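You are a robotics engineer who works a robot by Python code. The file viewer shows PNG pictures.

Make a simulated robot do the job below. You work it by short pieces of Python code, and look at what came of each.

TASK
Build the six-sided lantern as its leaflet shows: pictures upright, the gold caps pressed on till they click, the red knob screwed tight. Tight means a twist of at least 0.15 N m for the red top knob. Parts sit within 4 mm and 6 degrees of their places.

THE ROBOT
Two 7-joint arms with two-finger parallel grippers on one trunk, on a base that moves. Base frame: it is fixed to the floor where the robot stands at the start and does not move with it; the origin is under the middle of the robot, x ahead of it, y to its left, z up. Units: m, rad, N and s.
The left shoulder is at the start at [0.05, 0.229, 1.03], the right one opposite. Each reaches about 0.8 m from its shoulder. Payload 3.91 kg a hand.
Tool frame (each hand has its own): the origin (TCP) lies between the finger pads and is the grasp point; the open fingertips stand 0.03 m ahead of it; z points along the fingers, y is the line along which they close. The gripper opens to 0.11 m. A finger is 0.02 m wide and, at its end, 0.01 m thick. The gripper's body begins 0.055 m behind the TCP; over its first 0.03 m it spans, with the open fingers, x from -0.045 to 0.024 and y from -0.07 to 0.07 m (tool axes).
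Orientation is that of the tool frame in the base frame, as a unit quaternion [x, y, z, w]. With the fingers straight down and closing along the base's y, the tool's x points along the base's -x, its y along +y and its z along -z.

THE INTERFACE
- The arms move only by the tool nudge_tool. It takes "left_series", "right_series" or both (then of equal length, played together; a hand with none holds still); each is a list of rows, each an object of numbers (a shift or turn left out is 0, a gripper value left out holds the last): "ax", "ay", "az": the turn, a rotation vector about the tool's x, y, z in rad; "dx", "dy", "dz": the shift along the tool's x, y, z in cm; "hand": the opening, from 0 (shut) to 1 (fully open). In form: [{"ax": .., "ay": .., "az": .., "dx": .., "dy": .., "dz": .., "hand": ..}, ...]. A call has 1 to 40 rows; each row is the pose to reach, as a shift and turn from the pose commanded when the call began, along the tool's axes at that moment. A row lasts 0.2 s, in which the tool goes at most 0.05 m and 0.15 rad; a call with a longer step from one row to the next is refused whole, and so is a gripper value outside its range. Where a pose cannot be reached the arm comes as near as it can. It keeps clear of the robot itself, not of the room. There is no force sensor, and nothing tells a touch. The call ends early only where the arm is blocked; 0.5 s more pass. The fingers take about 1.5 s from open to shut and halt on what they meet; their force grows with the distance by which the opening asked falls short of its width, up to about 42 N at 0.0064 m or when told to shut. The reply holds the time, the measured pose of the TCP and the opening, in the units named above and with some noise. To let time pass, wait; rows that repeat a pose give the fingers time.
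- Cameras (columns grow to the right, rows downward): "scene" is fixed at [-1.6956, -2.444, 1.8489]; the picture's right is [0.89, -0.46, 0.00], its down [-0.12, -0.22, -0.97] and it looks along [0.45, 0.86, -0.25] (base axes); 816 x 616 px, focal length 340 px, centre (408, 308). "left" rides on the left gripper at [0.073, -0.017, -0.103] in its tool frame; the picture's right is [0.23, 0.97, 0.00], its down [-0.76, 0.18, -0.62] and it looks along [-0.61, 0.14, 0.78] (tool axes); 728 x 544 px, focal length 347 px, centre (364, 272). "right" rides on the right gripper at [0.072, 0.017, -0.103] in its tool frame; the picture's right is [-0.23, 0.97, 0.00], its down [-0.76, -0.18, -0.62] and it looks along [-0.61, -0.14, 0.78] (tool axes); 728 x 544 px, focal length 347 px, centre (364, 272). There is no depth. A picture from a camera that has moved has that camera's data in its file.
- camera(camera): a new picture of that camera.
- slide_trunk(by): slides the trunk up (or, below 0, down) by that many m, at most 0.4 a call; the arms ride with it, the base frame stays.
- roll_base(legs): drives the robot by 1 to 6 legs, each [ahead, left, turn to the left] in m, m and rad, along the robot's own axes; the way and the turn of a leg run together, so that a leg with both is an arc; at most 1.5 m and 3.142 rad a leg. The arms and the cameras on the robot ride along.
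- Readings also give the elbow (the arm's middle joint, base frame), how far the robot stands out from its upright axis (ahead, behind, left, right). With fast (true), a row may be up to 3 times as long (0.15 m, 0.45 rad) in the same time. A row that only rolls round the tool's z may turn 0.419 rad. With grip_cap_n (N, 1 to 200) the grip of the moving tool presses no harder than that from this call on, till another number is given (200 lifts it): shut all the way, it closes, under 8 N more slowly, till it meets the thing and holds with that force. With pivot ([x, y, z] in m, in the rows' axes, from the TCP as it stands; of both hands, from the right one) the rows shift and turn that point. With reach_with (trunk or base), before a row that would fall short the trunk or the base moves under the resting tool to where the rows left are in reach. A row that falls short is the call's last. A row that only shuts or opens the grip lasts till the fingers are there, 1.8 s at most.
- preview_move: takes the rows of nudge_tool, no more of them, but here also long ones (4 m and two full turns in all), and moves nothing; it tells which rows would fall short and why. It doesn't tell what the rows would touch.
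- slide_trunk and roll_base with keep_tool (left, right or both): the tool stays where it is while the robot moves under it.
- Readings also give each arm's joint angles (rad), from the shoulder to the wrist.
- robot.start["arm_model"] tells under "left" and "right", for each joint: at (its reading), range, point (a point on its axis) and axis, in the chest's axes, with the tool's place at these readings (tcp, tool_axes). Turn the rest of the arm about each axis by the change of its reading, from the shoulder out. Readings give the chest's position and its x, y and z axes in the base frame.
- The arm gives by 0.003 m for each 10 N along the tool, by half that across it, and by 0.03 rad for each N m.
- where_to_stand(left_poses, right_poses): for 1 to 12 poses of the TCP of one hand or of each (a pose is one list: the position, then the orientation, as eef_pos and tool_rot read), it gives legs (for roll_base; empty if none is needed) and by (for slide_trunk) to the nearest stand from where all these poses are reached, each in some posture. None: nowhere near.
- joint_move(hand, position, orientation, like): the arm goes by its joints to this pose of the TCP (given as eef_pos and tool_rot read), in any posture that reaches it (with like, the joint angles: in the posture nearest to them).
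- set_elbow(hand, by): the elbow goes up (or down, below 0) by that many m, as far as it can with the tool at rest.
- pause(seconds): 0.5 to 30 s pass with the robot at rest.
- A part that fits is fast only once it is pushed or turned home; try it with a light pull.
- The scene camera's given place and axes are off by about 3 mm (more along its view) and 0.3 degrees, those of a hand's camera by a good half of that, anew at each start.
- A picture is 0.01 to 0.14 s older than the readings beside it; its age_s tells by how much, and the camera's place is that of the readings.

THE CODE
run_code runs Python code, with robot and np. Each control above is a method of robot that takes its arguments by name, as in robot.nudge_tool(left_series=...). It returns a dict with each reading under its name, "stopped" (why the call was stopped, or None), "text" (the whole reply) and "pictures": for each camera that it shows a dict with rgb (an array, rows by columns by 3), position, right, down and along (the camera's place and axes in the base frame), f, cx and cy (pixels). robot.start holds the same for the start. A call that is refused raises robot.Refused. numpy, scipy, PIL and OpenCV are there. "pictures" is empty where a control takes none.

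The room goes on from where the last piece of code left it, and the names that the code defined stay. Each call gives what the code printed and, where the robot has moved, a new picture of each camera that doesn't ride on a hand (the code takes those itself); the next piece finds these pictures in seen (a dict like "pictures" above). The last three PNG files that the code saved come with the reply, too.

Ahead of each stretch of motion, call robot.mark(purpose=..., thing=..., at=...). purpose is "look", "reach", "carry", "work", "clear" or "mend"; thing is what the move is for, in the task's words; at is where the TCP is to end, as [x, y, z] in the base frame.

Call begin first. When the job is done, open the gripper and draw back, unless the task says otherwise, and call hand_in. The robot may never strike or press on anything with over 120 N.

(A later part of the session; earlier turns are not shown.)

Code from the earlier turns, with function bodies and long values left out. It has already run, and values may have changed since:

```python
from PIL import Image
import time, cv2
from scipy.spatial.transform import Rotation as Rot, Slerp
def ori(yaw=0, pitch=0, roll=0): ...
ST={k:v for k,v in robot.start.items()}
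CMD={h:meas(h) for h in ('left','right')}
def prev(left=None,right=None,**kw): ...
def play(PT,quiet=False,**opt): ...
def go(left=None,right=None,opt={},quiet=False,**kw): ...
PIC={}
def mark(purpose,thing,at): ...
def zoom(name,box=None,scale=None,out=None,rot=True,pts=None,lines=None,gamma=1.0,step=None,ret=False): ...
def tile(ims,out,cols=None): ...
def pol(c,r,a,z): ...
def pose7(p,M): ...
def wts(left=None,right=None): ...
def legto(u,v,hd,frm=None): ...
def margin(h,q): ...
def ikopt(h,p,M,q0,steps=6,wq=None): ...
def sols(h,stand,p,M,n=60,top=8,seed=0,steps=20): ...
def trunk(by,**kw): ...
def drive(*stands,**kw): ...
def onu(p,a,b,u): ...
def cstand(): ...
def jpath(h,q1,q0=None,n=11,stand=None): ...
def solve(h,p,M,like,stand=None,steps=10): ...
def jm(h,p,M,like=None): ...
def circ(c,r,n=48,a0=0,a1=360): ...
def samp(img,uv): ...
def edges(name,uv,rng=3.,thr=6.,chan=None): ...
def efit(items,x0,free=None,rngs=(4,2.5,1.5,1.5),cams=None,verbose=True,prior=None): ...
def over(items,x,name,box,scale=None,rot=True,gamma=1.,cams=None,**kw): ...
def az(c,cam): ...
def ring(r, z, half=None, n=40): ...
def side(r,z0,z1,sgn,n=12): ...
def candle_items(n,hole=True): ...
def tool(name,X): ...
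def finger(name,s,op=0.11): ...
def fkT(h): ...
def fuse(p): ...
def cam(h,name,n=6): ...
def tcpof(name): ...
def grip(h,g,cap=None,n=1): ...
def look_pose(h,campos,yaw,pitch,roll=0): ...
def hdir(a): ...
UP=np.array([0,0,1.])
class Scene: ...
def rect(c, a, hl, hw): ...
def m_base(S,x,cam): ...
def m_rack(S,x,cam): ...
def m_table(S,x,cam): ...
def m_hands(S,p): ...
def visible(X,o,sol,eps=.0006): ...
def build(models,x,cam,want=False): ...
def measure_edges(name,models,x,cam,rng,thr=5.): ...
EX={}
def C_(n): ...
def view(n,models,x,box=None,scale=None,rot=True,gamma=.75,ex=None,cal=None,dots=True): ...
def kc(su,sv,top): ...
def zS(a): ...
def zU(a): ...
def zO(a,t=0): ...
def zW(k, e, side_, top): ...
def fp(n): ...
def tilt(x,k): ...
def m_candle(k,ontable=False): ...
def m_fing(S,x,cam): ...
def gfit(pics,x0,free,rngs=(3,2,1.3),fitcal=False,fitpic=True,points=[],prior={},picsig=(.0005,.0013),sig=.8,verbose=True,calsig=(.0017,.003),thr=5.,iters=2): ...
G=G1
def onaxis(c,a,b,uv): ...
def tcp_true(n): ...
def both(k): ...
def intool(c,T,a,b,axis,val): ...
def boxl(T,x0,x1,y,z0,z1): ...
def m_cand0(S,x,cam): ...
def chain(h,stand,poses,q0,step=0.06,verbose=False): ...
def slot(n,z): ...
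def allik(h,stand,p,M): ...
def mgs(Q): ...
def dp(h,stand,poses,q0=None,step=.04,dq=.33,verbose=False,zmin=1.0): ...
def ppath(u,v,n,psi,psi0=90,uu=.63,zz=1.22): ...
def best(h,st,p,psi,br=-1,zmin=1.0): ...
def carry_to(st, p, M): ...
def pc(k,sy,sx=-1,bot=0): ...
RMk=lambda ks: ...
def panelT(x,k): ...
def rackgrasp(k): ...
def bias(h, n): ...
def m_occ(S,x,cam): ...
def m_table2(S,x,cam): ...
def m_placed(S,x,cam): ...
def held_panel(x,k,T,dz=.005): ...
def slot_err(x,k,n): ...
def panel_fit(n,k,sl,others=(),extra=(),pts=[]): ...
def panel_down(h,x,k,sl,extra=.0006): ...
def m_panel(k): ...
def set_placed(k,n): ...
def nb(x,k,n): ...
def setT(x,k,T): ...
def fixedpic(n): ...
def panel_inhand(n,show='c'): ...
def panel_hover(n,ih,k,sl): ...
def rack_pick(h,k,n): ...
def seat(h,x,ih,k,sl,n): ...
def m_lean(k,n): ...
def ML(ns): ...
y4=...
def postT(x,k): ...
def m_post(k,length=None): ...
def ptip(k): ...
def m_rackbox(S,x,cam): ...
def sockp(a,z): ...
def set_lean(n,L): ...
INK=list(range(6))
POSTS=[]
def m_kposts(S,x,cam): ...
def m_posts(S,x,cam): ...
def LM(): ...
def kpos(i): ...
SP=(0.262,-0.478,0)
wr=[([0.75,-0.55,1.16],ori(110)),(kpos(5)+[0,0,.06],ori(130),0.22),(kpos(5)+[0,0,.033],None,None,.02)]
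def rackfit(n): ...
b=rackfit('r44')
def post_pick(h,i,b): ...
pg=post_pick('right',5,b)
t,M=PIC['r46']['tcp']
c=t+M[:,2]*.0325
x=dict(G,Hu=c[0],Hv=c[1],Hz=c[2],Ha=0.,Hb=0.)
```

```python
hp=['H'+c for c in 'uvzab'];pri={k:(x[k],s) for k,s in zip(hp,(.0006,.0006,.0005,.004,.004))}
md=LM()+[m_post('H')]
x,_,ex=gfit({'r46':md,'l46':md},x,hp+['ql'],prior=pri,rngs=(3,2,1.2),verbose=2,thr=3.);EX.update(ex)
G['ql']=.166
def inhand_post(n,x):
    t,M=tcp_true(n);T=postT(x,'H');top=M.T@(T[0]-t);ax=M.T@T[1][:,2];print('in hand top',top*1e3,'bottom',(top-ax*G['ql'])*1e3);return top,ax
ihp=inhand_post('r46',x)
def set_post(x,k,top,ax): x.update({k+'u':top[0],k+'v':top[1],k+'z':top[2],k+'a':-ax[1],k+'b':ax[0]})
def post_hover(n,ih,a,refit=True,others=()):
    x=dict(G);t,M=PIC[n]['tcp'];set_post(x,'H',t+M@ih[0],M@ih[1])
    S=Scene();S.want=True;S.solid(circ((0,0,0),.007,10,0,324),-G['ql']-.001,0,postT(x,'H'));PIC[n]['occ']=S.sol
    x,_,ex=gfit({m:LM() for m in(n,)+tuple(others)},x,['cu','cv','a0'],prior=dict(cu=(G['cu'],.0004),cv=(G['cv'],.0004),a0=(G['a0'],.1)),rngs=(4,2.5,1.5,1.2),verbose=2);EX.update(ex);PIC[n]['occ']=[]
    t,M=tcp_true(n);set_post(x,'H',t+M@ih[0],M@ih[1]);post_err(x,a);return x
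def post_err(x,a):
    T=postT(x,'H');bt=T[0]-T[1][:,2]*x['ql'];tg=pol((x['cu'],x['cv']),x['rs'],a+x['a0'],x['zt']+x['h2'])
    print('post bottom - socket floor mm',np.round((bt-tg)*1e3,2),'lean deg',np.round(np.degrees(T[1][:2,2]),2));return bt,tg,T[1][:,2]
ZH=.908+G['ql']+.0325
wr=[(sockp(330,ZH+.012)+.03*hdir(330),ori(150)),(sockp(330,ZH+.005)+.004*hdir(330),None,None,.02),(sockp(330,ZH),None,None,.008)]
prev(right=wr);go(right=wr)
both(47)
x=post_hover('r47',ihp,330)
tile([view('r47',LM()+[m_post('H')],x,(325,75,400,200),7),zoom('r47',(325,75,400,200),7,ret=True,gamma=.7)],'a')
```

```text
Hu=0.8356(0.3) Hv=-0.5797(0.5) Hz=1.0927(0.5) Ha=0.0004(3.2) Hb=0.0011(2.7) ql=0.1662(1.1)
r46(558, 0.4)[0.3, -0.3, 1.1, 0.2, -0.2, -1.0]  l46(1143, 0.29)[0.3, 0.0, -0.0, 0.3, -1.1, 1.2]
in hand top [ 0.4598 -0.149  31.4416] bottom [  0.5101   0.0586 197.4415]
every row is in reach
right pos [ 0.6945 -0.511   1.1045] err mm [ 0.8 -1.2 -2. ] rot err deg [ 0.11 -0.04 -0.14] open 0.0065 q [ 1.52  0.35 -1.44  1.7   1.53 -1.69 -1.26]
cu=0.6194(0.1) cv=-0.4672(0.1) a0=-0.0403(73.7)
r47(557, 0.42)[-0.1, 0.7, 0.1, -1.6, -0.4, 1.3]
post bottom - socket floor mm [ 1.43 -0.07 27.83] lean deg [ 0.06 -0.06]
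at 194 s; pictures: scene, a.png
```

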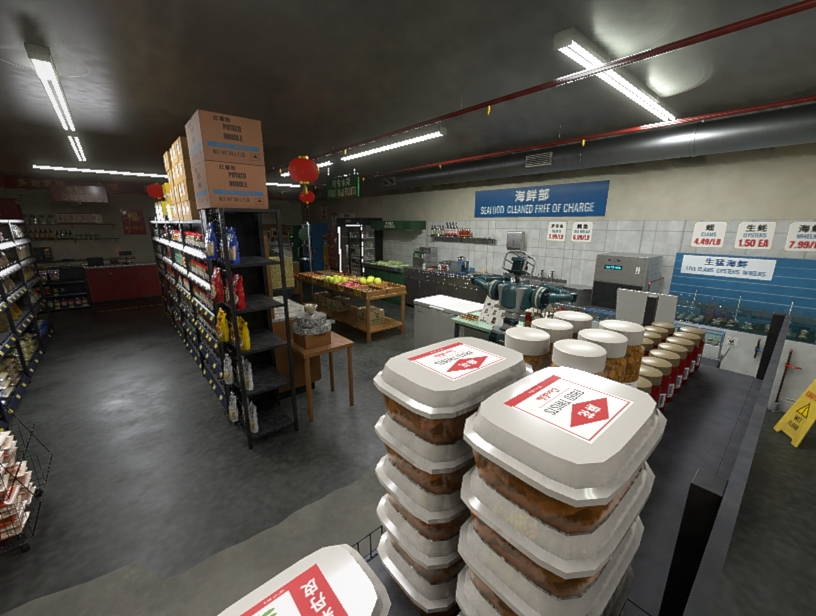

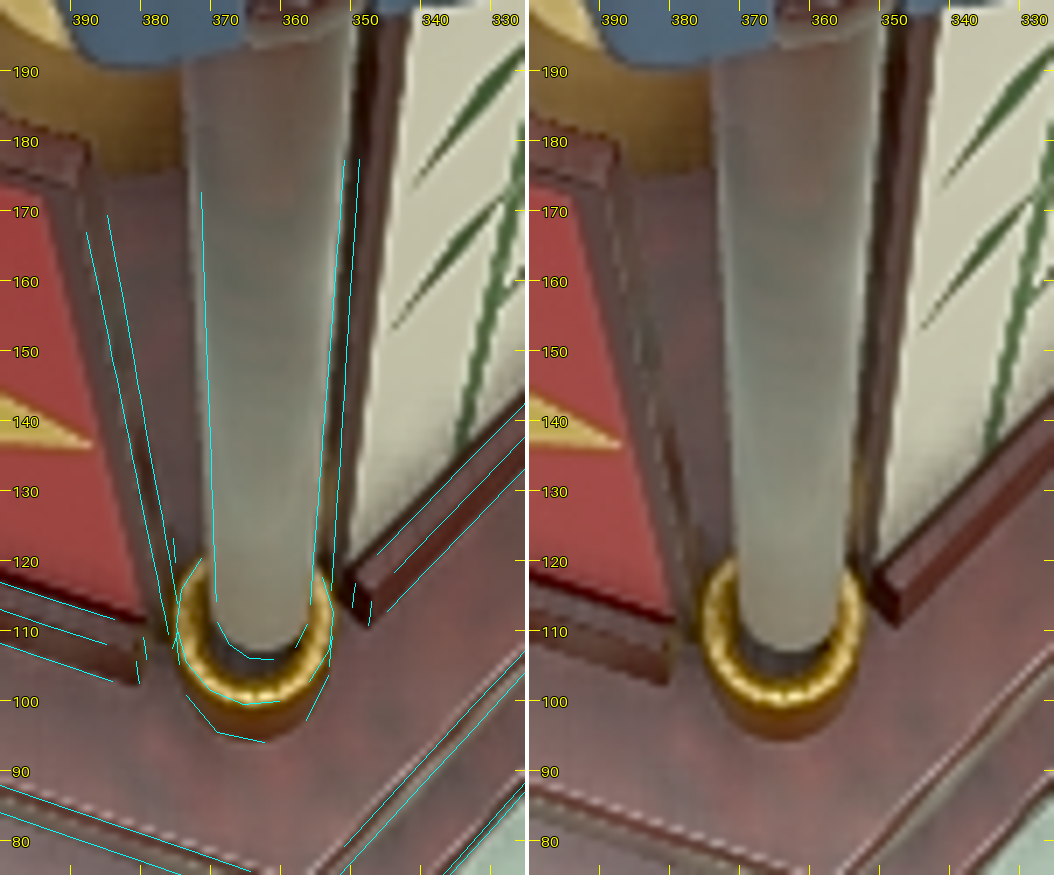

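```python
def post_down(h,x,a,extra=.001,gain=.85):
    bt,tg,ax=post_err(x,a);p0,M0=CMD[h];d=tg-bt
    D=Rot.from_rotvec(np.cross(ax,UP)*.7).as_matrix();p1=bt+D@(p0-bt)+d*[gain,gain,0];M1=D@M0
    go(**{h:[(p1+[0,0,-.003],M1,None,0.003),(p1+[0,0,d[2]-extra],M1,None,0.005)]},ease=False)
post_down('right',x,330)
both(48)
x=post_hover('r48',ihp,330);print('bias',bias('right','r48')*1e3,'before',bias('right','r47')*1e3)
tile([view('r48',LM()+[m_post('H')],x,(325,85,400,230),6),zoom('r47',(325,85,400,230),6,ret=True,gamma=.7),view('l48',LM()+[m_post('H')],x,(290,230,380,330),7)],'a')
```

```text
post bottom - socket floor mm [ 1.43 -0.07 27.83] lean deg [ 0.06 -0.06]
right pos [ 0.6925 -0.5105  1.0794] err mm [ 0.2 -0.9  1.7] rot err deg [ 0.21 -0.15 -0.14] open 0.0067 q [ 1.47  0.35 -1.46  1.72  1.48 -1.65 -1.26]
cu=0.6195(0.1) cv=-0.4673(0.1) a0=-0.0320(70.5)
r48(516, 0.42)[0.3, 0.3, 0.3, -1.0, -0.3, 1.5]
post bottom - socket floor mm [-0.41  0.2   2.44] lean deg [-0.04 -0.14]
bias [-0.268  -0.4777  2.0339] before [ 0.447  -0.2085 -1.4084]
at 196 s; pictures: scene, a.png
```

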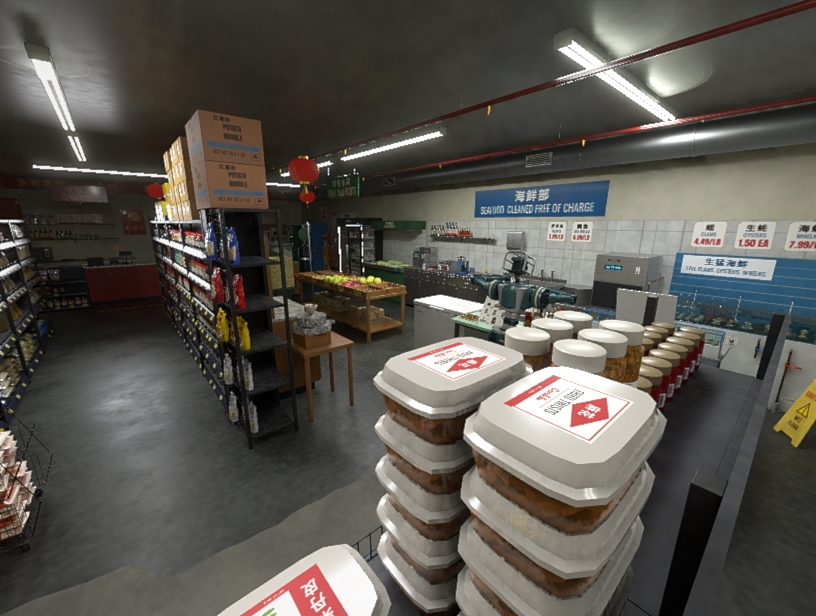

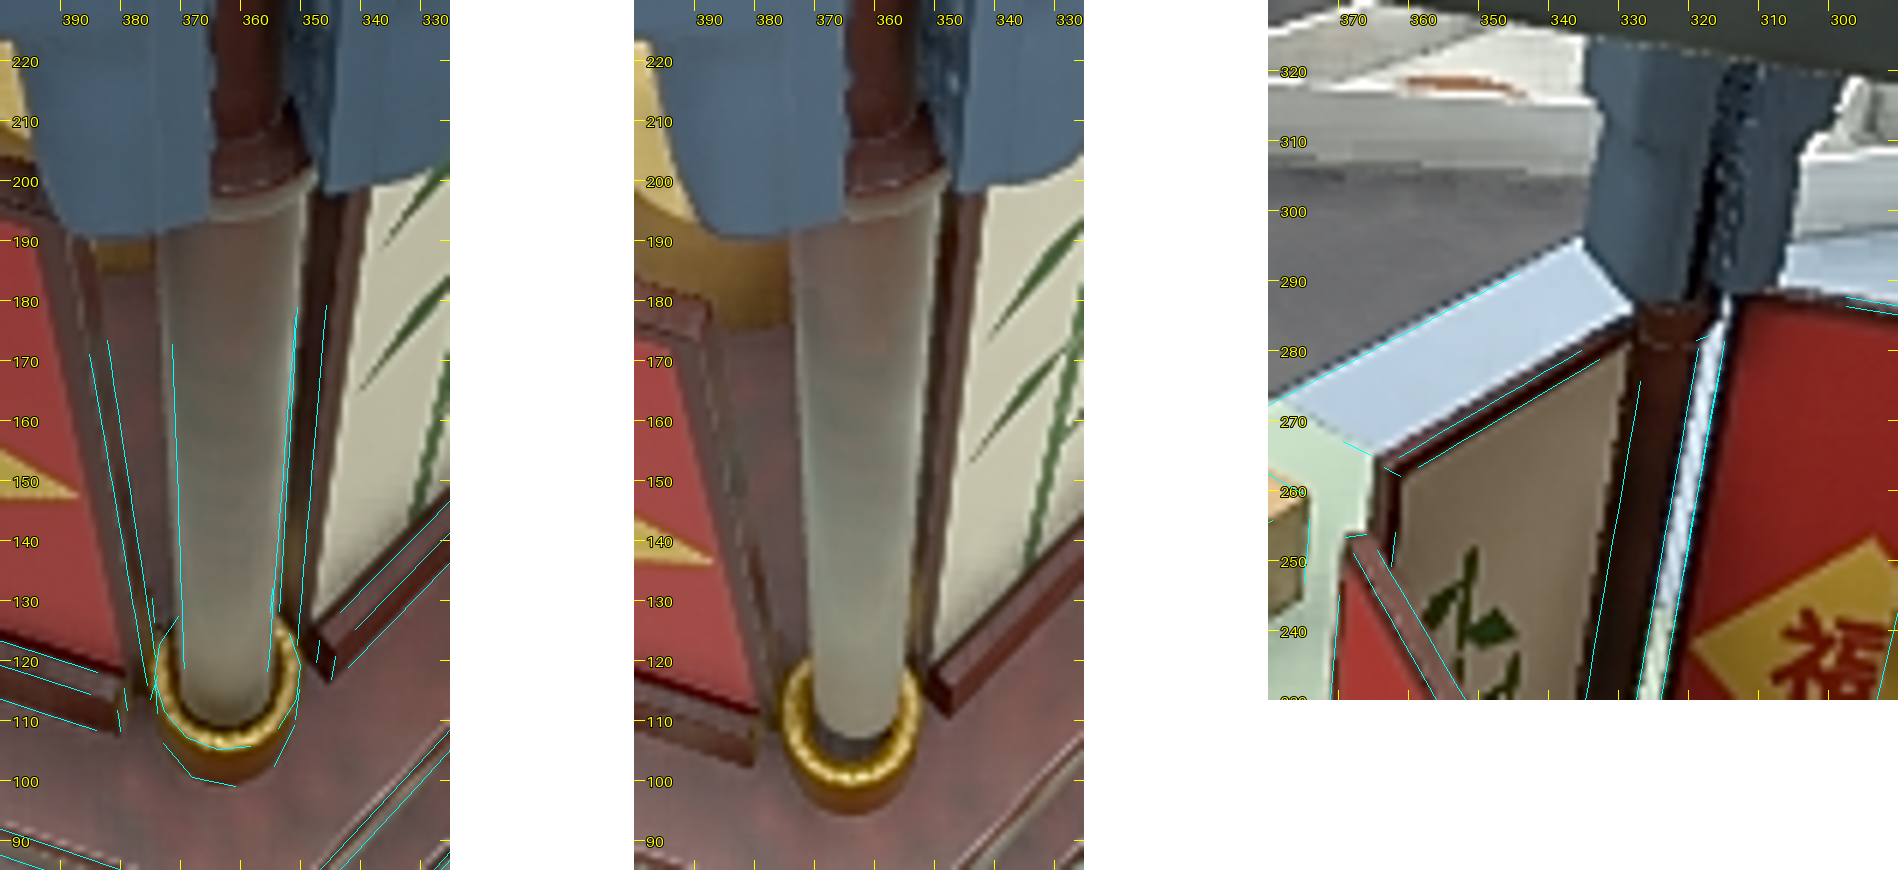

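```python
p0=CMD['right'][0]
mark('work','post',p0+[0,0,-.004])
go(right=[(p0+[0,0,-.004],None,None,.002)],ease=False)
both(49)
x=post_hover('r49',ihp,330);print('bias',bias('right','r49')*1e3)
tile([zoom(n,(335,95,390,230),6,ret=True,gamma=.7) for n in('r48','r49')]+[zoom(n,(300,260,345,310),12,ret=True,gamma=.55) for n in('l48','l49')],'a')
```

```text
right pos [ 0.6921 -0.5106  1.0802] err mm [-0.3 -1.   6.5] rot err deg [ 0.17 -0.25 -0.25] open 0.0067 q [ 1.47  0.35 -1.46  1.71  1.48 -1.65 -1.26]
cu=0.6196(0.1) cv=-0.4673(0.1) a0=-0.0367(72.2)
r49(518, 0.47)[-0.1, -0.0, 0.5, -1.2, -0.3, 1.3]
post bottom - socket floor mm [-0.13  0.69  2.2 ] lean deg [-0.17 -0.08]
bias [-0.3561  0.2178  5.7892]
at 197 s; pictures: scene
```

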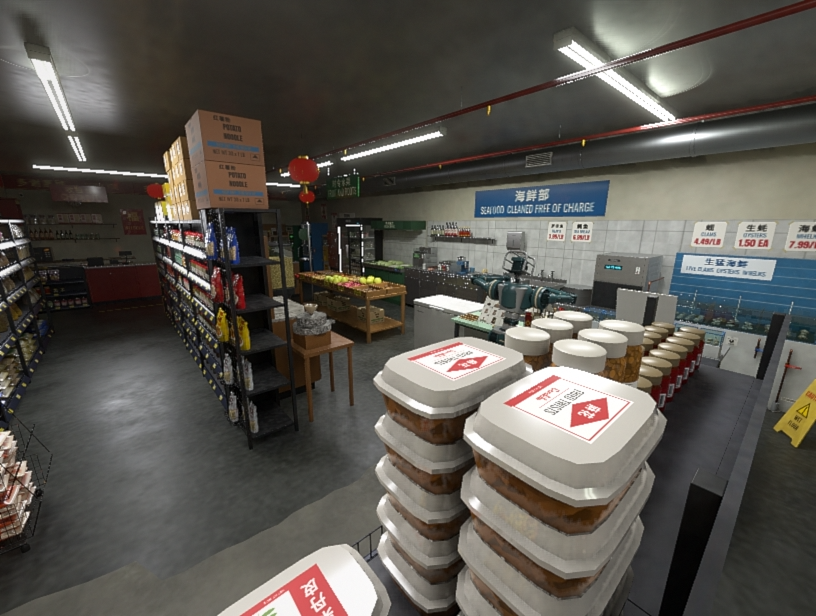

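```python
p0=CMD['right'][0]
mark('work','post',p0+[0,0,.009])
go(right=[(p0+[0,0,.009],None,None,.003)],ease=False)
both(50)
x=post_hover('r50',ihp,330);print('bias',bias('right','r50')*1e3)
def shift(n1,n2,box):
    g=lambda n:cv2.cvtColor(PIC[n]['rgb'],cv2.COLOR_RGB2GRAY).astype(np.float32)
    a=g(n1)[box[1]:box[3],box[0]:box[2]];Wm=np.array([[1,0,box[0]],[0,1,box[1]]],np.float32)
    try: cc,Wm=cv2.findTransformECC(a,g(n2),Wm,cv2.MOTION_TRANSLATION,(3,100,1e-6),None,1)
    except Exception as e: return None
    return np.round(Wm[:,2]-box[:2],2),round(cc,3)
for a,b in(('48','49'),('49','50')):
    print(a,b,'socket in right',shift('r'+a,'r'+b,(345,92,385,112)),'collar in right',shift('r'+a,'r'+b,(350,190,366,212)),'left: collar',shift('l'+a,'l'+b,(316,277,330,296)),'rod tip',shift('l'+a,'l'+b,(262,292,280,314)),'base',shift('l'+a,'l'+b,(250,15,290,90)))
tile([zoom(n,(335,95,390,230),6,ret=True,gamma=.7) for n in('r49','r50')]+[zoom(n,(300,260,345,310),12,ret=True,gamma=.55) for n in('l49','l50')],'b')
```

```text
right pos [ 0.6935 -0.5103  1.0807] err mm [ 1.1 -0.7 -2. ] rot err deg [ 0.15  0.   -0.14] open 0.0067 q [ 1.47  0.35 -1.46  1.71  1.49 -1.66 -1.26]
cu=0.6195(0.1) cv=-0.4673(0.1) a0=-0.0164(71.0)
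r50(514, 0.46)[0.6, 0.6, 0.1, -0.7, -0.0, 2.2]
post bottom - socket floor mm [-0.39  0.08  4.2 ] lean deg [ 0.08 -0.05]
bias [ 0.1558 -0.2284 -1.2079]
48 49 socket in right (array([ 0.72, -0.17]), 0.945) collar in right (array([-0.  ,  0.02]), 0.998) left: collar (array([ 0.67, -0.17]), 0.961) rod tip (array([0.39, 0.1 ]), 0.952) base (array([0.33, 0.22]), 0.959)
49 50 socket in right (array([-0.96, -0.32]), 0.914) collar in right (array([0.06, 0.02]), 0.996) left: collar (array([-0.81,  0.88]), 0.895) rod tip (array([-0.63, -0.25]), 0.947) base (array([-0.48, -0.44]), 0.954)
at 198 s; pictures: scene
```

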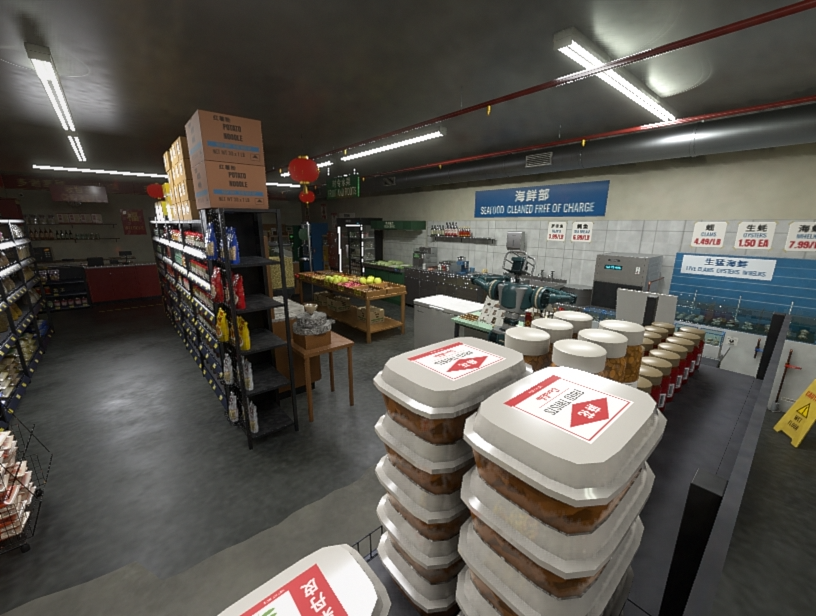

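```python
G['ql']=.168
p0=CMD['right'][0]
mark('carry','post',p0+[0,0,-.0023])
go(right=[(p0+[0,0,-.0023],None,None,.002)],ease=False)
def post_release(h,a):
    k='S%d'%a;set_post(G,k,sockp(a,G['zt']+G['h2']+G['ql']),UP);POSTS.append(k)
    mark('clear','post',CMD[h][0]+[0,0,.04]);grip(h,0.11)
    return [(CMD[h][0]+[0,0,.03],None,0.11,.012)]
w=post_release('right',330)
mark('reach','post',kpos(4))
wr=w+[(sockp(330,1.14)+[.03,-.005,0],ori(145),0.22),(kpos(4)+[0,0,.06],ori(110),0.22),(kpos(4)+[0,0,.033],None,None,.02)]
prev(right=wr);go(right=wr,ease=False)
both(51)
b=rackfit('r51')
view('r51',LM(),G,(250,0,728,380),2.2).save('a.png');view('l51',LM(),G,(220,130,420,330),4).save('b.png')
```

```text
right pos [ 0.6917 -0.5111  1.0802] err mm [-0.7 -1.5 -0.2] rot err deg [ 0.21 -0.15 -0.14] open 0.0067 q [ 1.47  0.35 -1.46  1.72  1.48 -1.66 -1.26]
right opening 0.0117 t 199.1
every row is in reach
right pos [ 0.866  -0.5421  1.0824] err mm [ 1.4 -1.8 -0.4] rot err deg [-0.08 -0.09  0.03] open 0.0248 q [ 1.52  0.09 -1.46  0.79  1.45 -1.61 -1.23]
ku=0.8645(0.2) kv=-0.4802(0.2)
r51(245, 0.34)[0.5, 0.2, 0.2, -0.6, 1.8, 0.6]
bias [ 0.8902 -0.9732 -0.5348]
at 202 s; pictures: scene, a.png, b.png
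```

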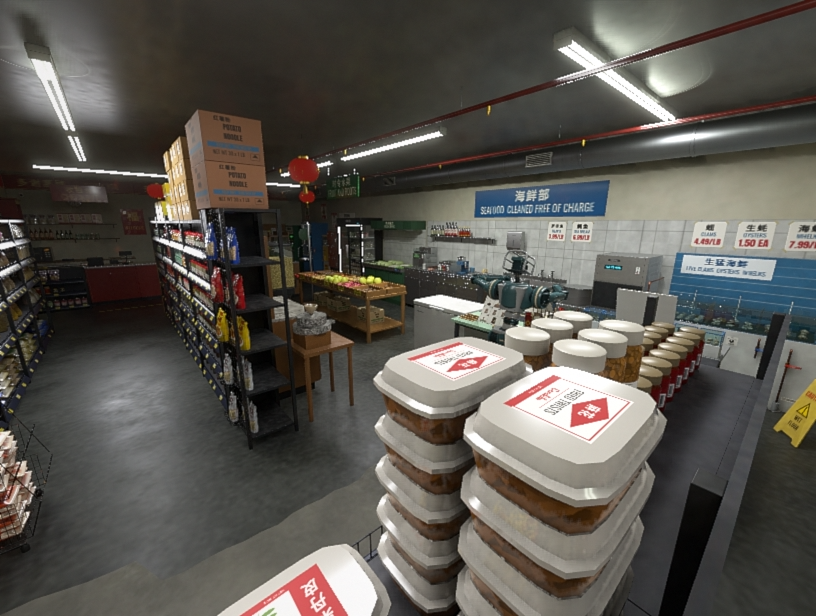

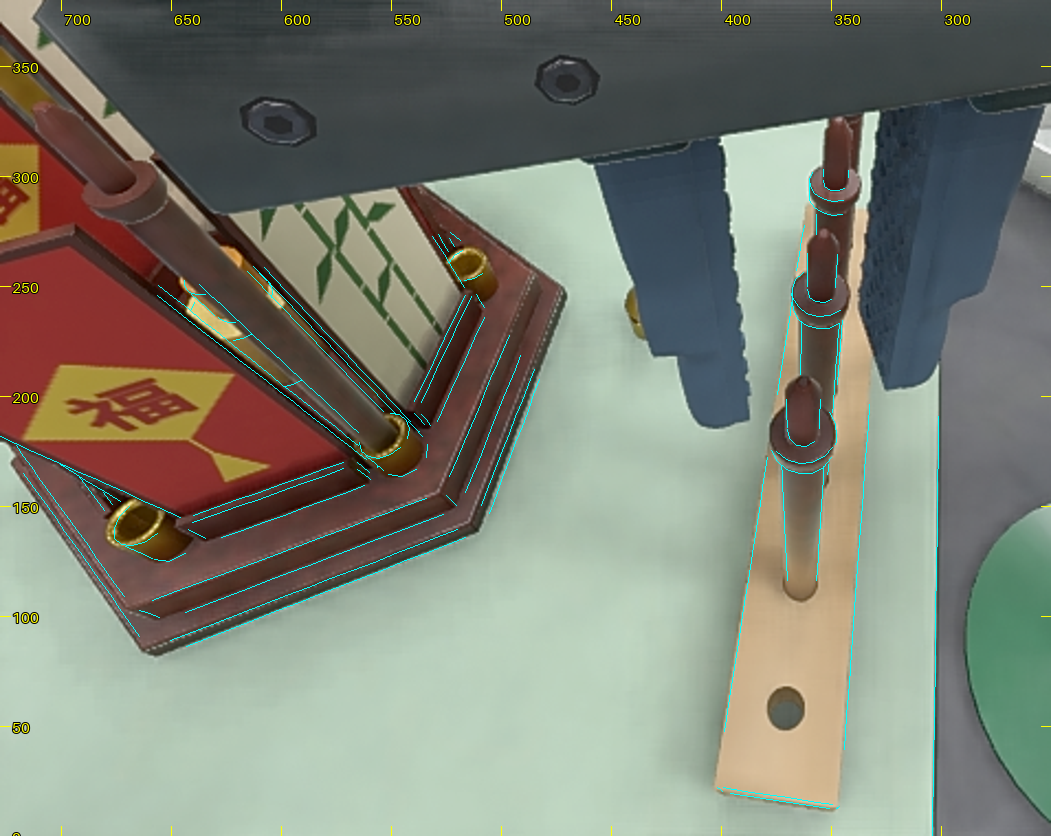

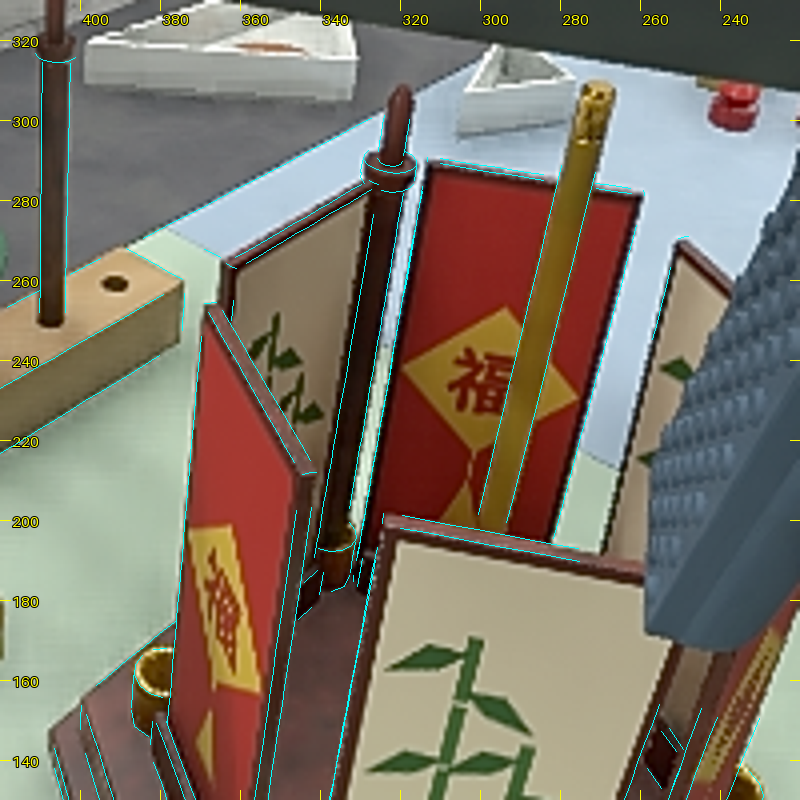

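```python
G['qz']+=.001
def post_take(h,i,b,n):
    pg=post_pick(h,i,b);cam(h,n)
    x,_,ex=gfit({n:[m_rackbox,m_kposts,m_table2,m_post('K%d'%i,.132)]},G,['ku','kv'],prior=dict(ku=(G['ku'],.0003),kv=(G['kv'],.0003)),rngs=(3,2,1.2),verbose=0);EX.update(ex)
    t,M=tcp_true(n);top=M.T@(postT(G,'K%d'%i)[0]-t);ax=M.T@UP;print('in hand',top*1e3,ax*1e3);top[1]=0;ax[1]=0
    return pg,(top,ax/np.linalg.norm(ax))
ZH=.908+G['ql']+.032
def post_carry(h,pg,vias,a,psi,ih,n):
    mark('carry','post',sockp(a,1.08))
    w=[(pg+[0,0,.045],None,None,.012)]+[([u,v,ZH+.015],ori(ps)) for u,v,ps in vias]+[(sockp(a,ZH+.01)+.024*hdir(a),ori(psi)),(sockp(a,ZH+.004)+.003*hdir(a),None,None,.015),(sockp(a,ZH),None,None,.008)]
    r=prev(**{h:w});assert 'every row' in r['text']
    go(**{h:w});cam(h,n);x=post_hover(n,ih,a)
    c=364;tile([view(n,LM()+[m_post('H')],x,(c-38,80,c+38,190),6),zoom(n,(c-38,80,c+38,190),6,ret=True,gamma=.7)],'a')
    return x
pg,ihp=post_take('right',4,b,'r52')
x=post_carry('right',pg,[(.78,-.585,100),(.68,-.60,90)],270,90,ihp,'r53')
```

```text
right pos [ 0.8629 -0.5401  1.0504] err mm [-0.8 -0.8 -0.8] rot err deg [-0.07 -0.25  0.03] open 0.0248 q [ 1.46  0.09 -1.47  0.8   1.43 -1.56 -1.22]
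right opening 0.0066 t 203.9
in hand [ 0.5831 -0.9211 31.5141] [   2.8125   -3.51   -999.9899]
every row is in reach
right pos [ 0.6204 -0.5518  1.1064] err mm [ 0.3  0.5 -1.6] rot err deg [-0.07  0.09  0.16] open 0.0066 q [ 1.5   0.52 -1.42  2.06  1.58 -1.7  -0.04]
cu=0.6196(0.1) cv=-0.4675(0.1) a0=-0.0023(70.5)
r53(875, 0.3)[-0.0, -0.0, -0.9, -0.0, 0.8, -0.4]
post bottom - socket floor mm [ 0.61  0.26 27.91] lean deg [ 0.05 -0.12]
at 207 s; pictures: scene, a.png
```

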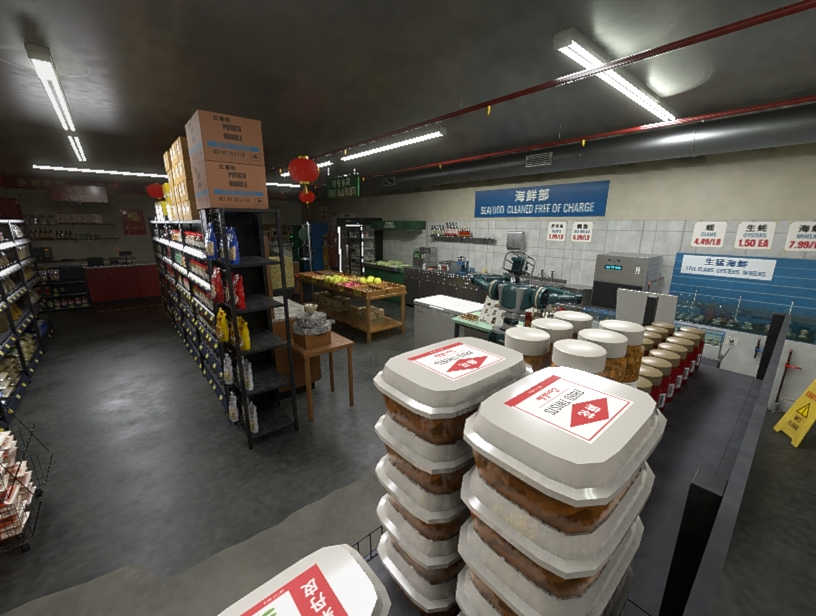

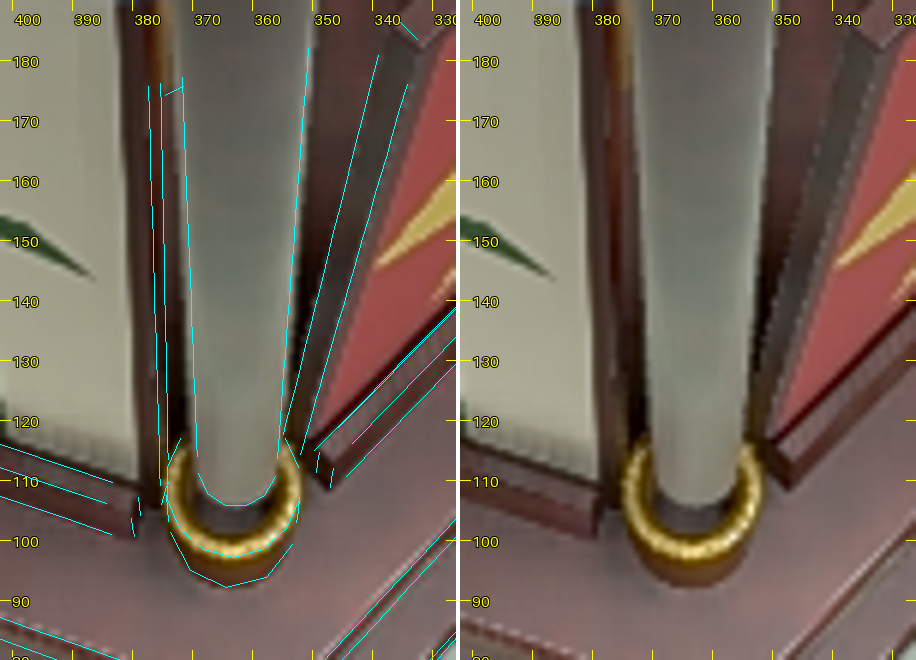

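```python
def post_seat(h,x,a,ih,n):
    post_down(h,x,a,extra=.0004);cam(h,n);x=post_hover(n,ih,a);bt,tg,ax=post_err(x,a)
    assert abs(bt[2]-tg[2])<.0015 and np.linalg.norm((bt-tg)[:2])<.0013
    return post_release(h,a)
def to_rack(h,w,vias,i,psi,n):
    mark('reach','post',kpos(i))
    w=w+[([u,v,1.135],ori(ps),0.22) for u,v,ps in vias]+[(kpos(i)+[0,0,.06],ori(psi),0.22),(kpos(i)+[0,0,.033],None,None,.02)]
    r=prev(**{h:w});assert 'every row' in r['text']
    go(**{h:w},ease=False);cam(h,n);b=rackfit(n);assert np.abs(b).max()<.004;return b
w=post_seat('right',x,270,ihp,'r54')
b=to_rack('right',w,[(.66,-.565,90)],3,80,'r55')
pg,ihp=post_take('right',3,b,'r56')
x=post_carry('right',pg,[(.77,-.575,70),(.68,-.615,60),(.585,-.61,45),(.54,-.565,35)],210,30,ihp,'r57')
view('r57',LM(),x,(150,0,550,330),2.5).save('b.png')
```

```text
post bottom - socket floor mm [ 0.61  0.26 27.91] lean deg [ 0.05 -0.12]
right pos [ 0.6196 -0.5525  1.0811] err mm [ 0.1 -0.3  1.4] rot err deg [0.18 0.1  0.16] open 0.0066 q [ 1.46  0.53 -1.46  2.07  1.51 -1.66 -0.04]
cu=0.6195(0.1) cv=-0.4677(0.1) a0=0.0161(69.3)
r54(783, 0.31)[-0.5, -0.4, -0.4, 0.3, 0.0, -0.9]
post bottom - socket floor mm [ 0.25 -0.43  1.54] lean deg [ 0.02 -0.11]
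post bottom - socket floor mm [ 0.25 -0.43  1.54] lean deg [ 0.02 -0.11]
Traceback (most recent call last):
  File "code82", line 11, in <module>
    w=post_seat('right',x,270,ihp,'r54')
  File "code82", line 4, in post_seat
    assert abs(bt[2]-tg[2])<.0015 and np.linalg.norm((bt-tg)[:2])<.0013
           ^^^^^^^^^^^^^^^^^^^^^^^^^^^^^^^^^^^^^^^^^^^^^^^^^^^^^^^^^^^^
AssertionError
at 209 s; pictures: scene
```

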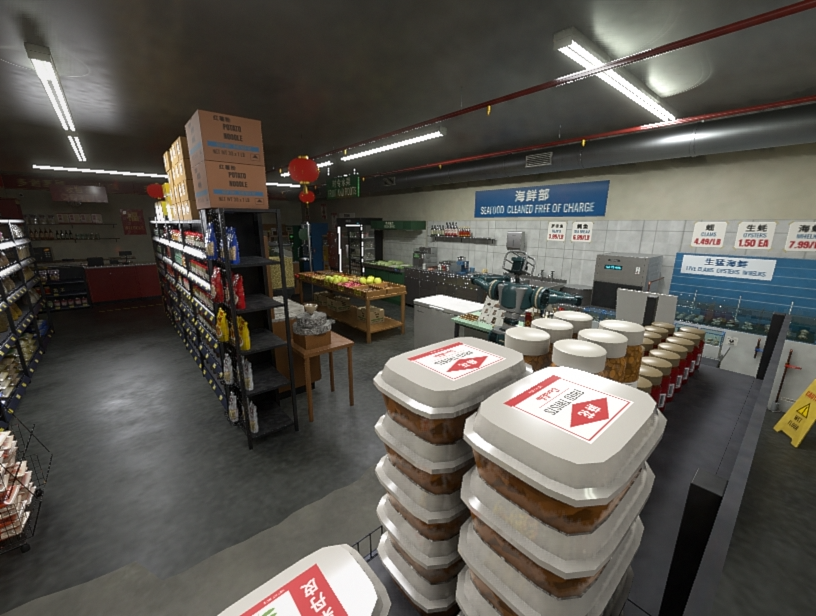

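```python
p0=CMD['right'][0];print(bias('right','r53')*1e3,bias('right','r54')*1e3)
go(right=[(p0+[0,0,-.0012],None,None,.002)],ease=False)
both(55)
x=post_hover('r55',ihp,270);print(bias('right','r55')*1e3,shift('r54','r55',(380,60,460,110)),shift('r54','r55',(350,190,366,212)))
view('l55',LM()+[m_post('H')],x,(220,230,350,330),7).save('b.png')
```

```text
[ 0.2771  0.3206 -0.7554] [ 0.3773 -0.6328  1.1885]
right pos [ 0.6196 -0.5525  1.0811] err mm [ 0.1 -0.3  2.6] rot err deg [0.18 0.1  0.16] open 0.0066 q [ 1.46  0.53 -1.46  2.07  1.51 -1.66 -0.04]
cu=0.6196(0.1) cv=-0.4677(0.1) a0=0.0029(69.1)
r55(782, 0.31)[-0.5, -0.4, -0.3, 0.1, -0.2, -1.1]
post bottom - socket floor mm [ 0.34 -0.41  1.47] lean deg [-0.01 -0.12]
[ 0.3888 -0.5763  2.3183] (array([0.2 , 0.02]), 0.998) (array([-0.01, -0.01]), 0.999)
at 209 s; pictures: scene, b.png
```

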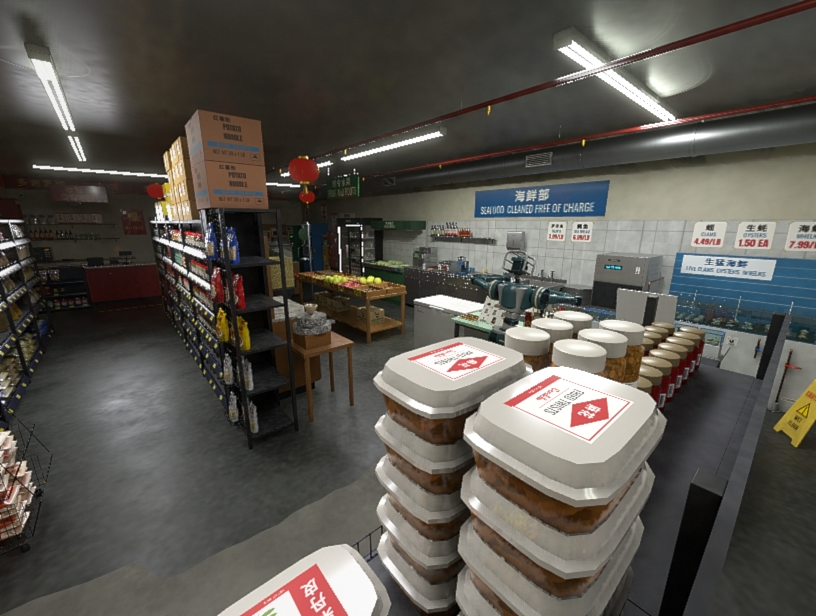

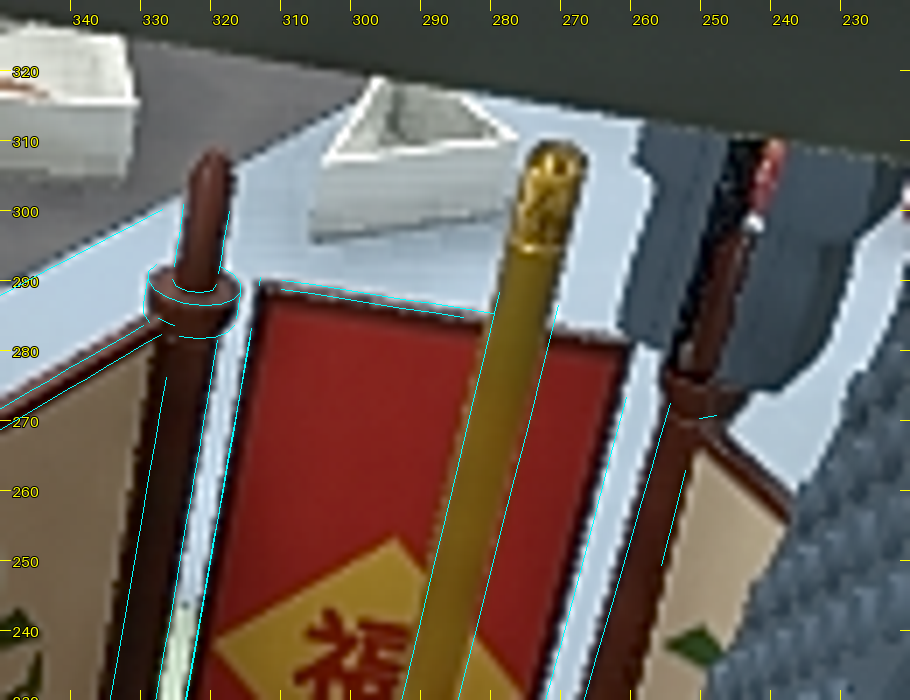

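```python
def post_release(h,a,unload=0.):
    k='S%d'%a;set_post(G,k,sockp(a,G['zt']+G['h2']+G['ql']),UP);POSTS.append(k)
    mark('clear','post',CMD[h][0]+[0,0,.04])
    play({h:[(CMD[h][0]+[0,0,unload],CMD[h][1],0.11)]},quiet=True)
    return [(CMD[h][0]+[0,0,.002],None,0.11,.002),(CMD[h][0]+[0,0,.03],None,0.11,.012)]
def post_seat(h,x,a,ih,n):
    post_down(h,x,a,extra=-.0002);cam(h,n);x=post_hover(n,ih,a);bt,tg,ax=post_err(x,a)
    assert abs(bt[2]-tg[2])<.0022 and np.linalg.norm((bt-tg)[:2])<.0013
    return post_release(h,a)
w=post_release('right',270,.0022)
b=to_rack('right',w,[(.66,-.565,90)],3,80,'r55b')
pg,ihp=post_take('right',3,b,'r56')
x=post_carry('right',pg,[(.77,-.575,70),(.68,-.615,60),(.585,-.61,45),(.54,-.565,35)],210,30,ihp,'r57')
view('r57',LM(),x,(150,0,550,330),2.5).save('b.png')
```

```text
every row is in reach
right pos [ 0.8649 -0.5011  1.0822] err mm [ 0.3 -0.8 -1.6] rot err deg [0.   0.   0.24] open 0.0249 q [ 1.53 -0.05 -1.44  0.64  1.44 -1.62 -0.72]
ku=0.8648(0.2) kv=-0.4801(0.3)
r55b(139, 0.45)[0.2, 0.0, 0.0, 0.4, 1.3, 0.9]
bias [ 0.1808 -0.8108 -1.1791]
right pos [ 0.8655 -0.5001  1.0497] err mm [ 1.  -0.7 -2. ] rot err deg [ 0.06 -0.1   0.24] open 0.0249 q [ 1.47 -0.06 -1.45  0.62  1.41 -1.57 -0.73]
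right opening 0.0065 t 214.9
in hand [ 0.6579  0.2393 32.2143] [  -0.6707    1.7793 -999.9982]
every row is in reach
right pos [ 0.5462 -0.5108  1.1066] err mm [-0.3 -1.  -1.4] rot err deg [-0.1  -0.13  0.28] open 0.0065 q [ 1.53  0.36 -1.45  2.21  1.61 -1.68  1.32]
cu=0.6198(0.1) cv=-0.4671(0.1) a0=0.0280(75.4)
r57(497, 0.48)[0.3, -0.0, 0.4, -1.8, -0.6, 0.1]
post bottom - socket floor mm [ 0.4  -1.21 26.34] lean deg [-0.12  0.07]
at 219 s; pictures: scene, a.png, b.png
```

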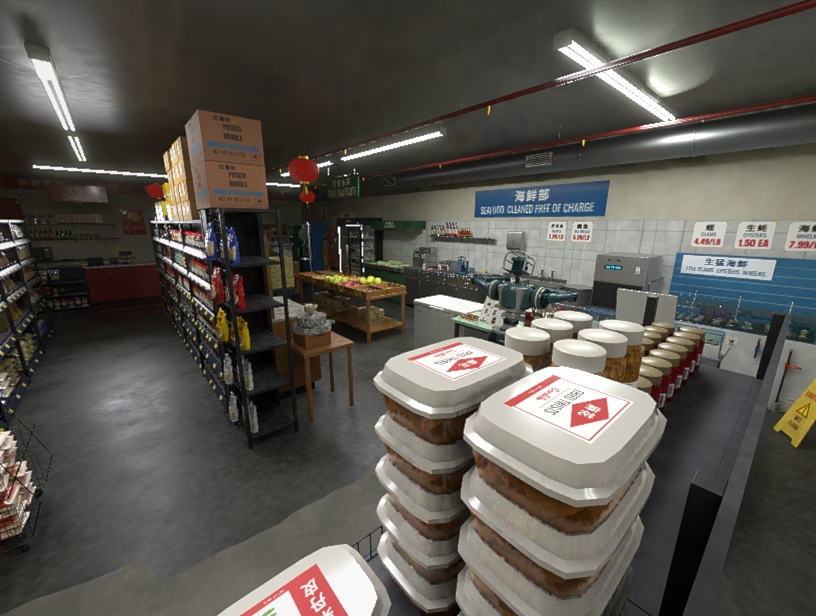

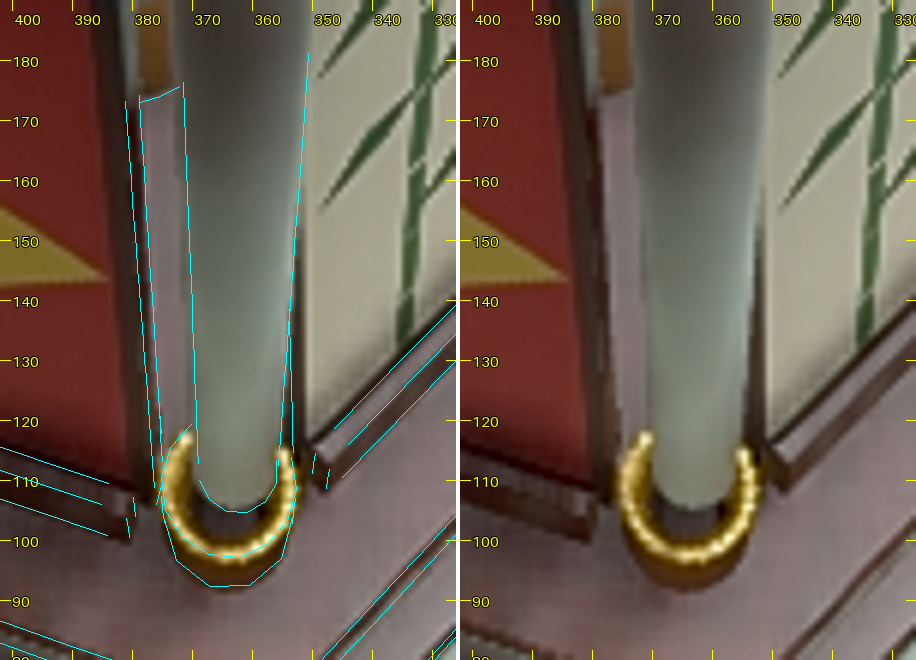

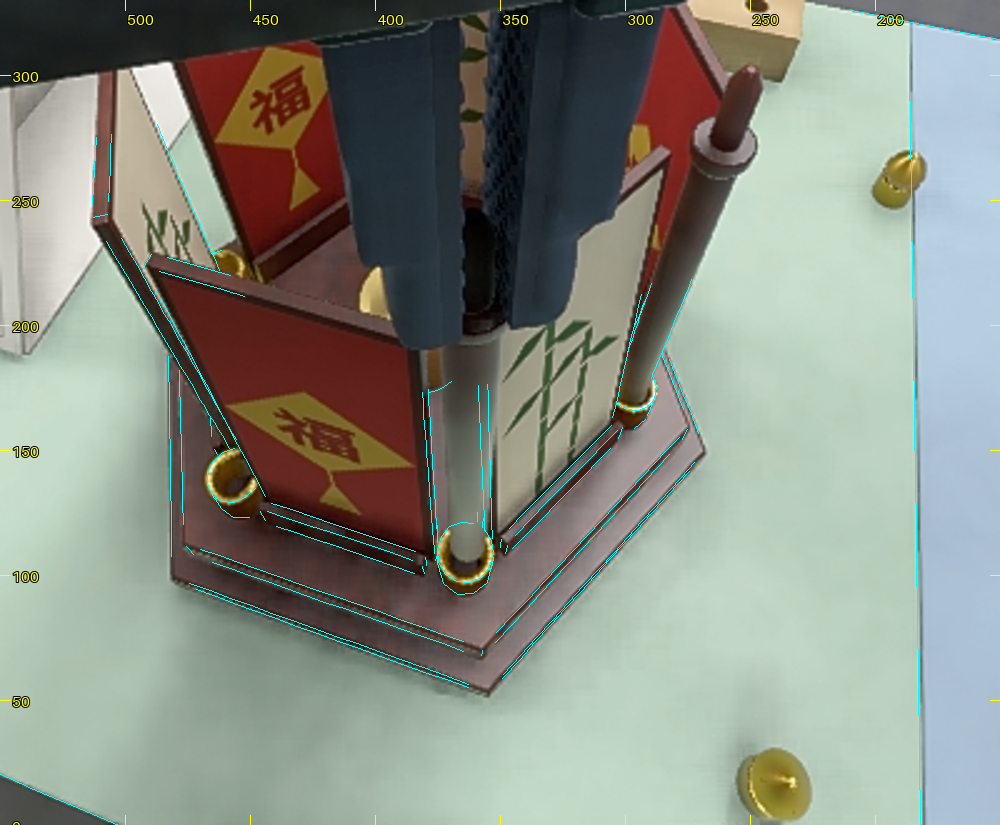

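```python
w=post_seat('right',x,210,ihp,'r58')
mark('reach','bamboo panel',slot(240,1.057))
wr=w+[(sockp(210,1.125)+[.005,-.004,0],ori(20),.3),(slot(240,1.115),ori(-25),.3),(slot(240,1.088),ori(-30),None,.02)]
prev(right=wr);go(right=wr,ease=False)
both(59)
def leans(ns,y):
    md=ML((0,60,120,180,240,300))+[m_posts]
    y=dict(y);y.update({k:G[k] for k in G if k not in y or k in('cu','cv','a0','ql') or k[0]=='S'})
    y,_,ex=gfit({n:md for n in ns},y,['P%dL'%n for n in range(0,360,60)]+['cu','cv'],rngs=(5,3,2,1.2),verbose=2,prior=dict({'P%dL'%n:(y['P%dL'%n],1.5) for n in range(0,360,60)},cu=(G['cu'],.0004),cv=(G['cv'],.0004)));EX.update(ex)
    return y,md
y4,md=leans(('l59','r59'),y4);print(bias('right','r59')*1e3)
tile([view('l59',md,y4,(200,20,420,330),2.8),view('r59',md,y4,(250,0,700,330),2.6)],'a')
```

```text
post bottom - socket floor mm [ 0.4  -1.21 26.34] lean deg [-0.12  0.07]
right pos [ 0.5471 -0.5093  1.0811] err mm [ 0.6 -0.4 -0.8] rot err deg [-0.15 -0.21  0.28] open 0.0065 q [ 1.49  0.37 -1.5   2.21  1.53 -1.65  1.31]
cu=0.6200(0.1) cv=-0.4671(0.1) a0=0.0369(71.3)
r58(473, 0.45)[0.0, -0.3, 0.4, -0.3, 1.4, -0.2]
post bottom - socket floor mm [0.47 0.13 0.59] lean deg [-0.05  0.09]
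post bottom - socket floor mm [0.47 0.13 0.59] lean deg [-0.05  0.09]
every row is in reach
right pos [ 0.5831 -0.5316  1.086 ] err mm [-0.2 -0.5 -2. ] rot err deg [-0.24  0.34 -0.14] open 0.0329 q [ 1.5   0.46 -1.5   2.15  1.54 -1.64  2.21]
P0L=0.0013(72.6) P60L=0.0466(42.4) P120L=0.1447(114.0) P180L=-0.3757(56.0) P240L=-3.2451(45.5) P300L=3.2371(263.9) cu=0.6198(0.1) cv=-0.4673(0.1)
l59(925, 0.34)[0.4, 0.2, -0.8, 1.1, -1.4, -0.3]  r59(796, 0.42)[0.5, 0.7, 0.0, 1.4, -1.3, 1.1]
[ 0.6795 -0.652  -1.3295]
at 224 s; pictures: scene
```

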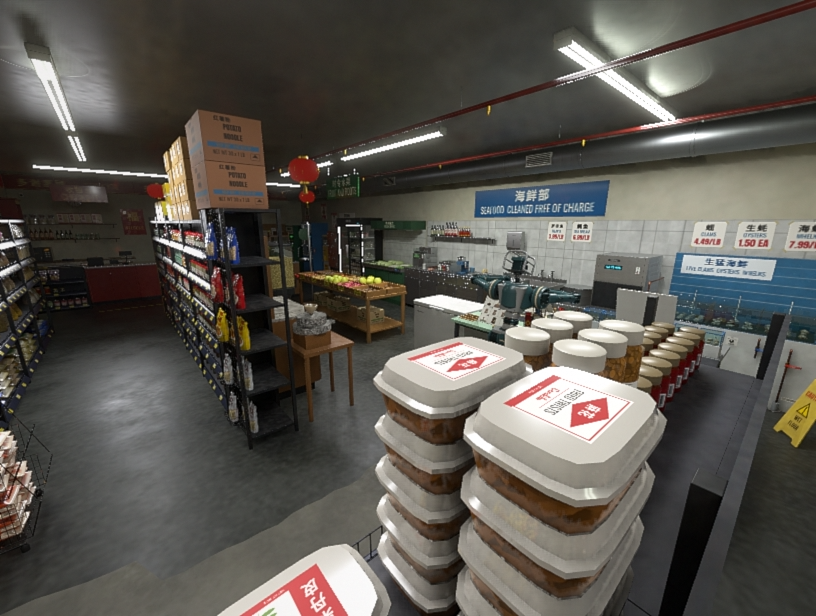

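```python
def tile(ims,out,cols=None):
    cols=cols or len(ims);rows_=-(-len(ims)//cols);ws=[max(i.width for i in ims[c::cols]) for c in range(cols)];h=max(i.height for i in ims)
    S=Image.new('RGB',(sum(ws)+4*(cols-1),h*rows_+4*(rows_-1)),(255,255,255))
    for k,i in enumerate(ims): S.paste(i,(sum(ws[:k%cols])+4*(k%cols),(k//cols)*(h+4)))
    if max(S.size)>1900: f=1900/max(S.size);S=S.resize((int(S.width*f),int(S.height*f)),Image.LANCZOS)
    S.save(out+'.png')
def straighten(h,n,b):
    pg=slot(n,1.056)-b*[1,1,.6];mark('mend','%s panel'%('red' if n in(60,180,300) else 'bamboo'),pg)
    go(**{h:[(pg,None,None,.015)]});grip(h,0,cap=15);grip(h,0.07)
    return [(pg+[0,0,0.026],None,0.07,0.01)]
w=straighten('right',240,bias('right','r59'))
wr=w+[(slot(240,1.115)+[.005,-.004,0],ori(-25),.3),(slot(300,1.115),ori(25),.3),(slot(300,1.088),ori(30),None,.02)]
mark('mend','red panel',slot(300,1.056))
prev(right=wr);go(right=wr,ease=False)
both(60)
y4,md=leans(('l60','r60'),dict(y4,P240L=0.));print(bias('right','r60')*1e3)
tile([view('l60',md,y4,(200,20,420,330),2.6),view('r60',md,y4,(250,0,700,330),2.4)],'a')
```

```text
right pos [ 0.5834 -0.5317  1.0554] err mm [ 0.8 -1.2 -1.4] rot err deg [-0.17  0.19 -0.14] open 0.0329 q [ 1.44  0.46 -1.55  2.14  1.46 -1.6   2.2 ]
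right opening 0.0031 t 227.2
right opening 0.0084 t 227.8
every row is in reach
right pos [ 0.6567 -0.5319  1.0865] err mm [-0.2 -0.8 -1.5] rot err deg [ 0.02 -0.11  0.33] open 0.0336 q [ 1.5   0.45 -1.48  1.9   1.52 -1.64  0.91]
P0L=0.5784(128.7) P60L=0.0319(56.6) P120L=-0.1062(59.7) P180L=1.4222(135.1) P240L=0.3415(50.2) P300L=3.0658(42.2) cu=0.6202(0.1) cv=-0.4669(0.1)
l60(962, 0.33)[0.7, 0.3, -0.7, 1.4, -0.8, 0.7]  r60(746, 0.38)[-0.2, 0.6, 0.5, 0.5, 0.9, 0.0]
[ 0.7782 -0.6929 -1.6696]
at 231 s; pictures: scene, a.png
```

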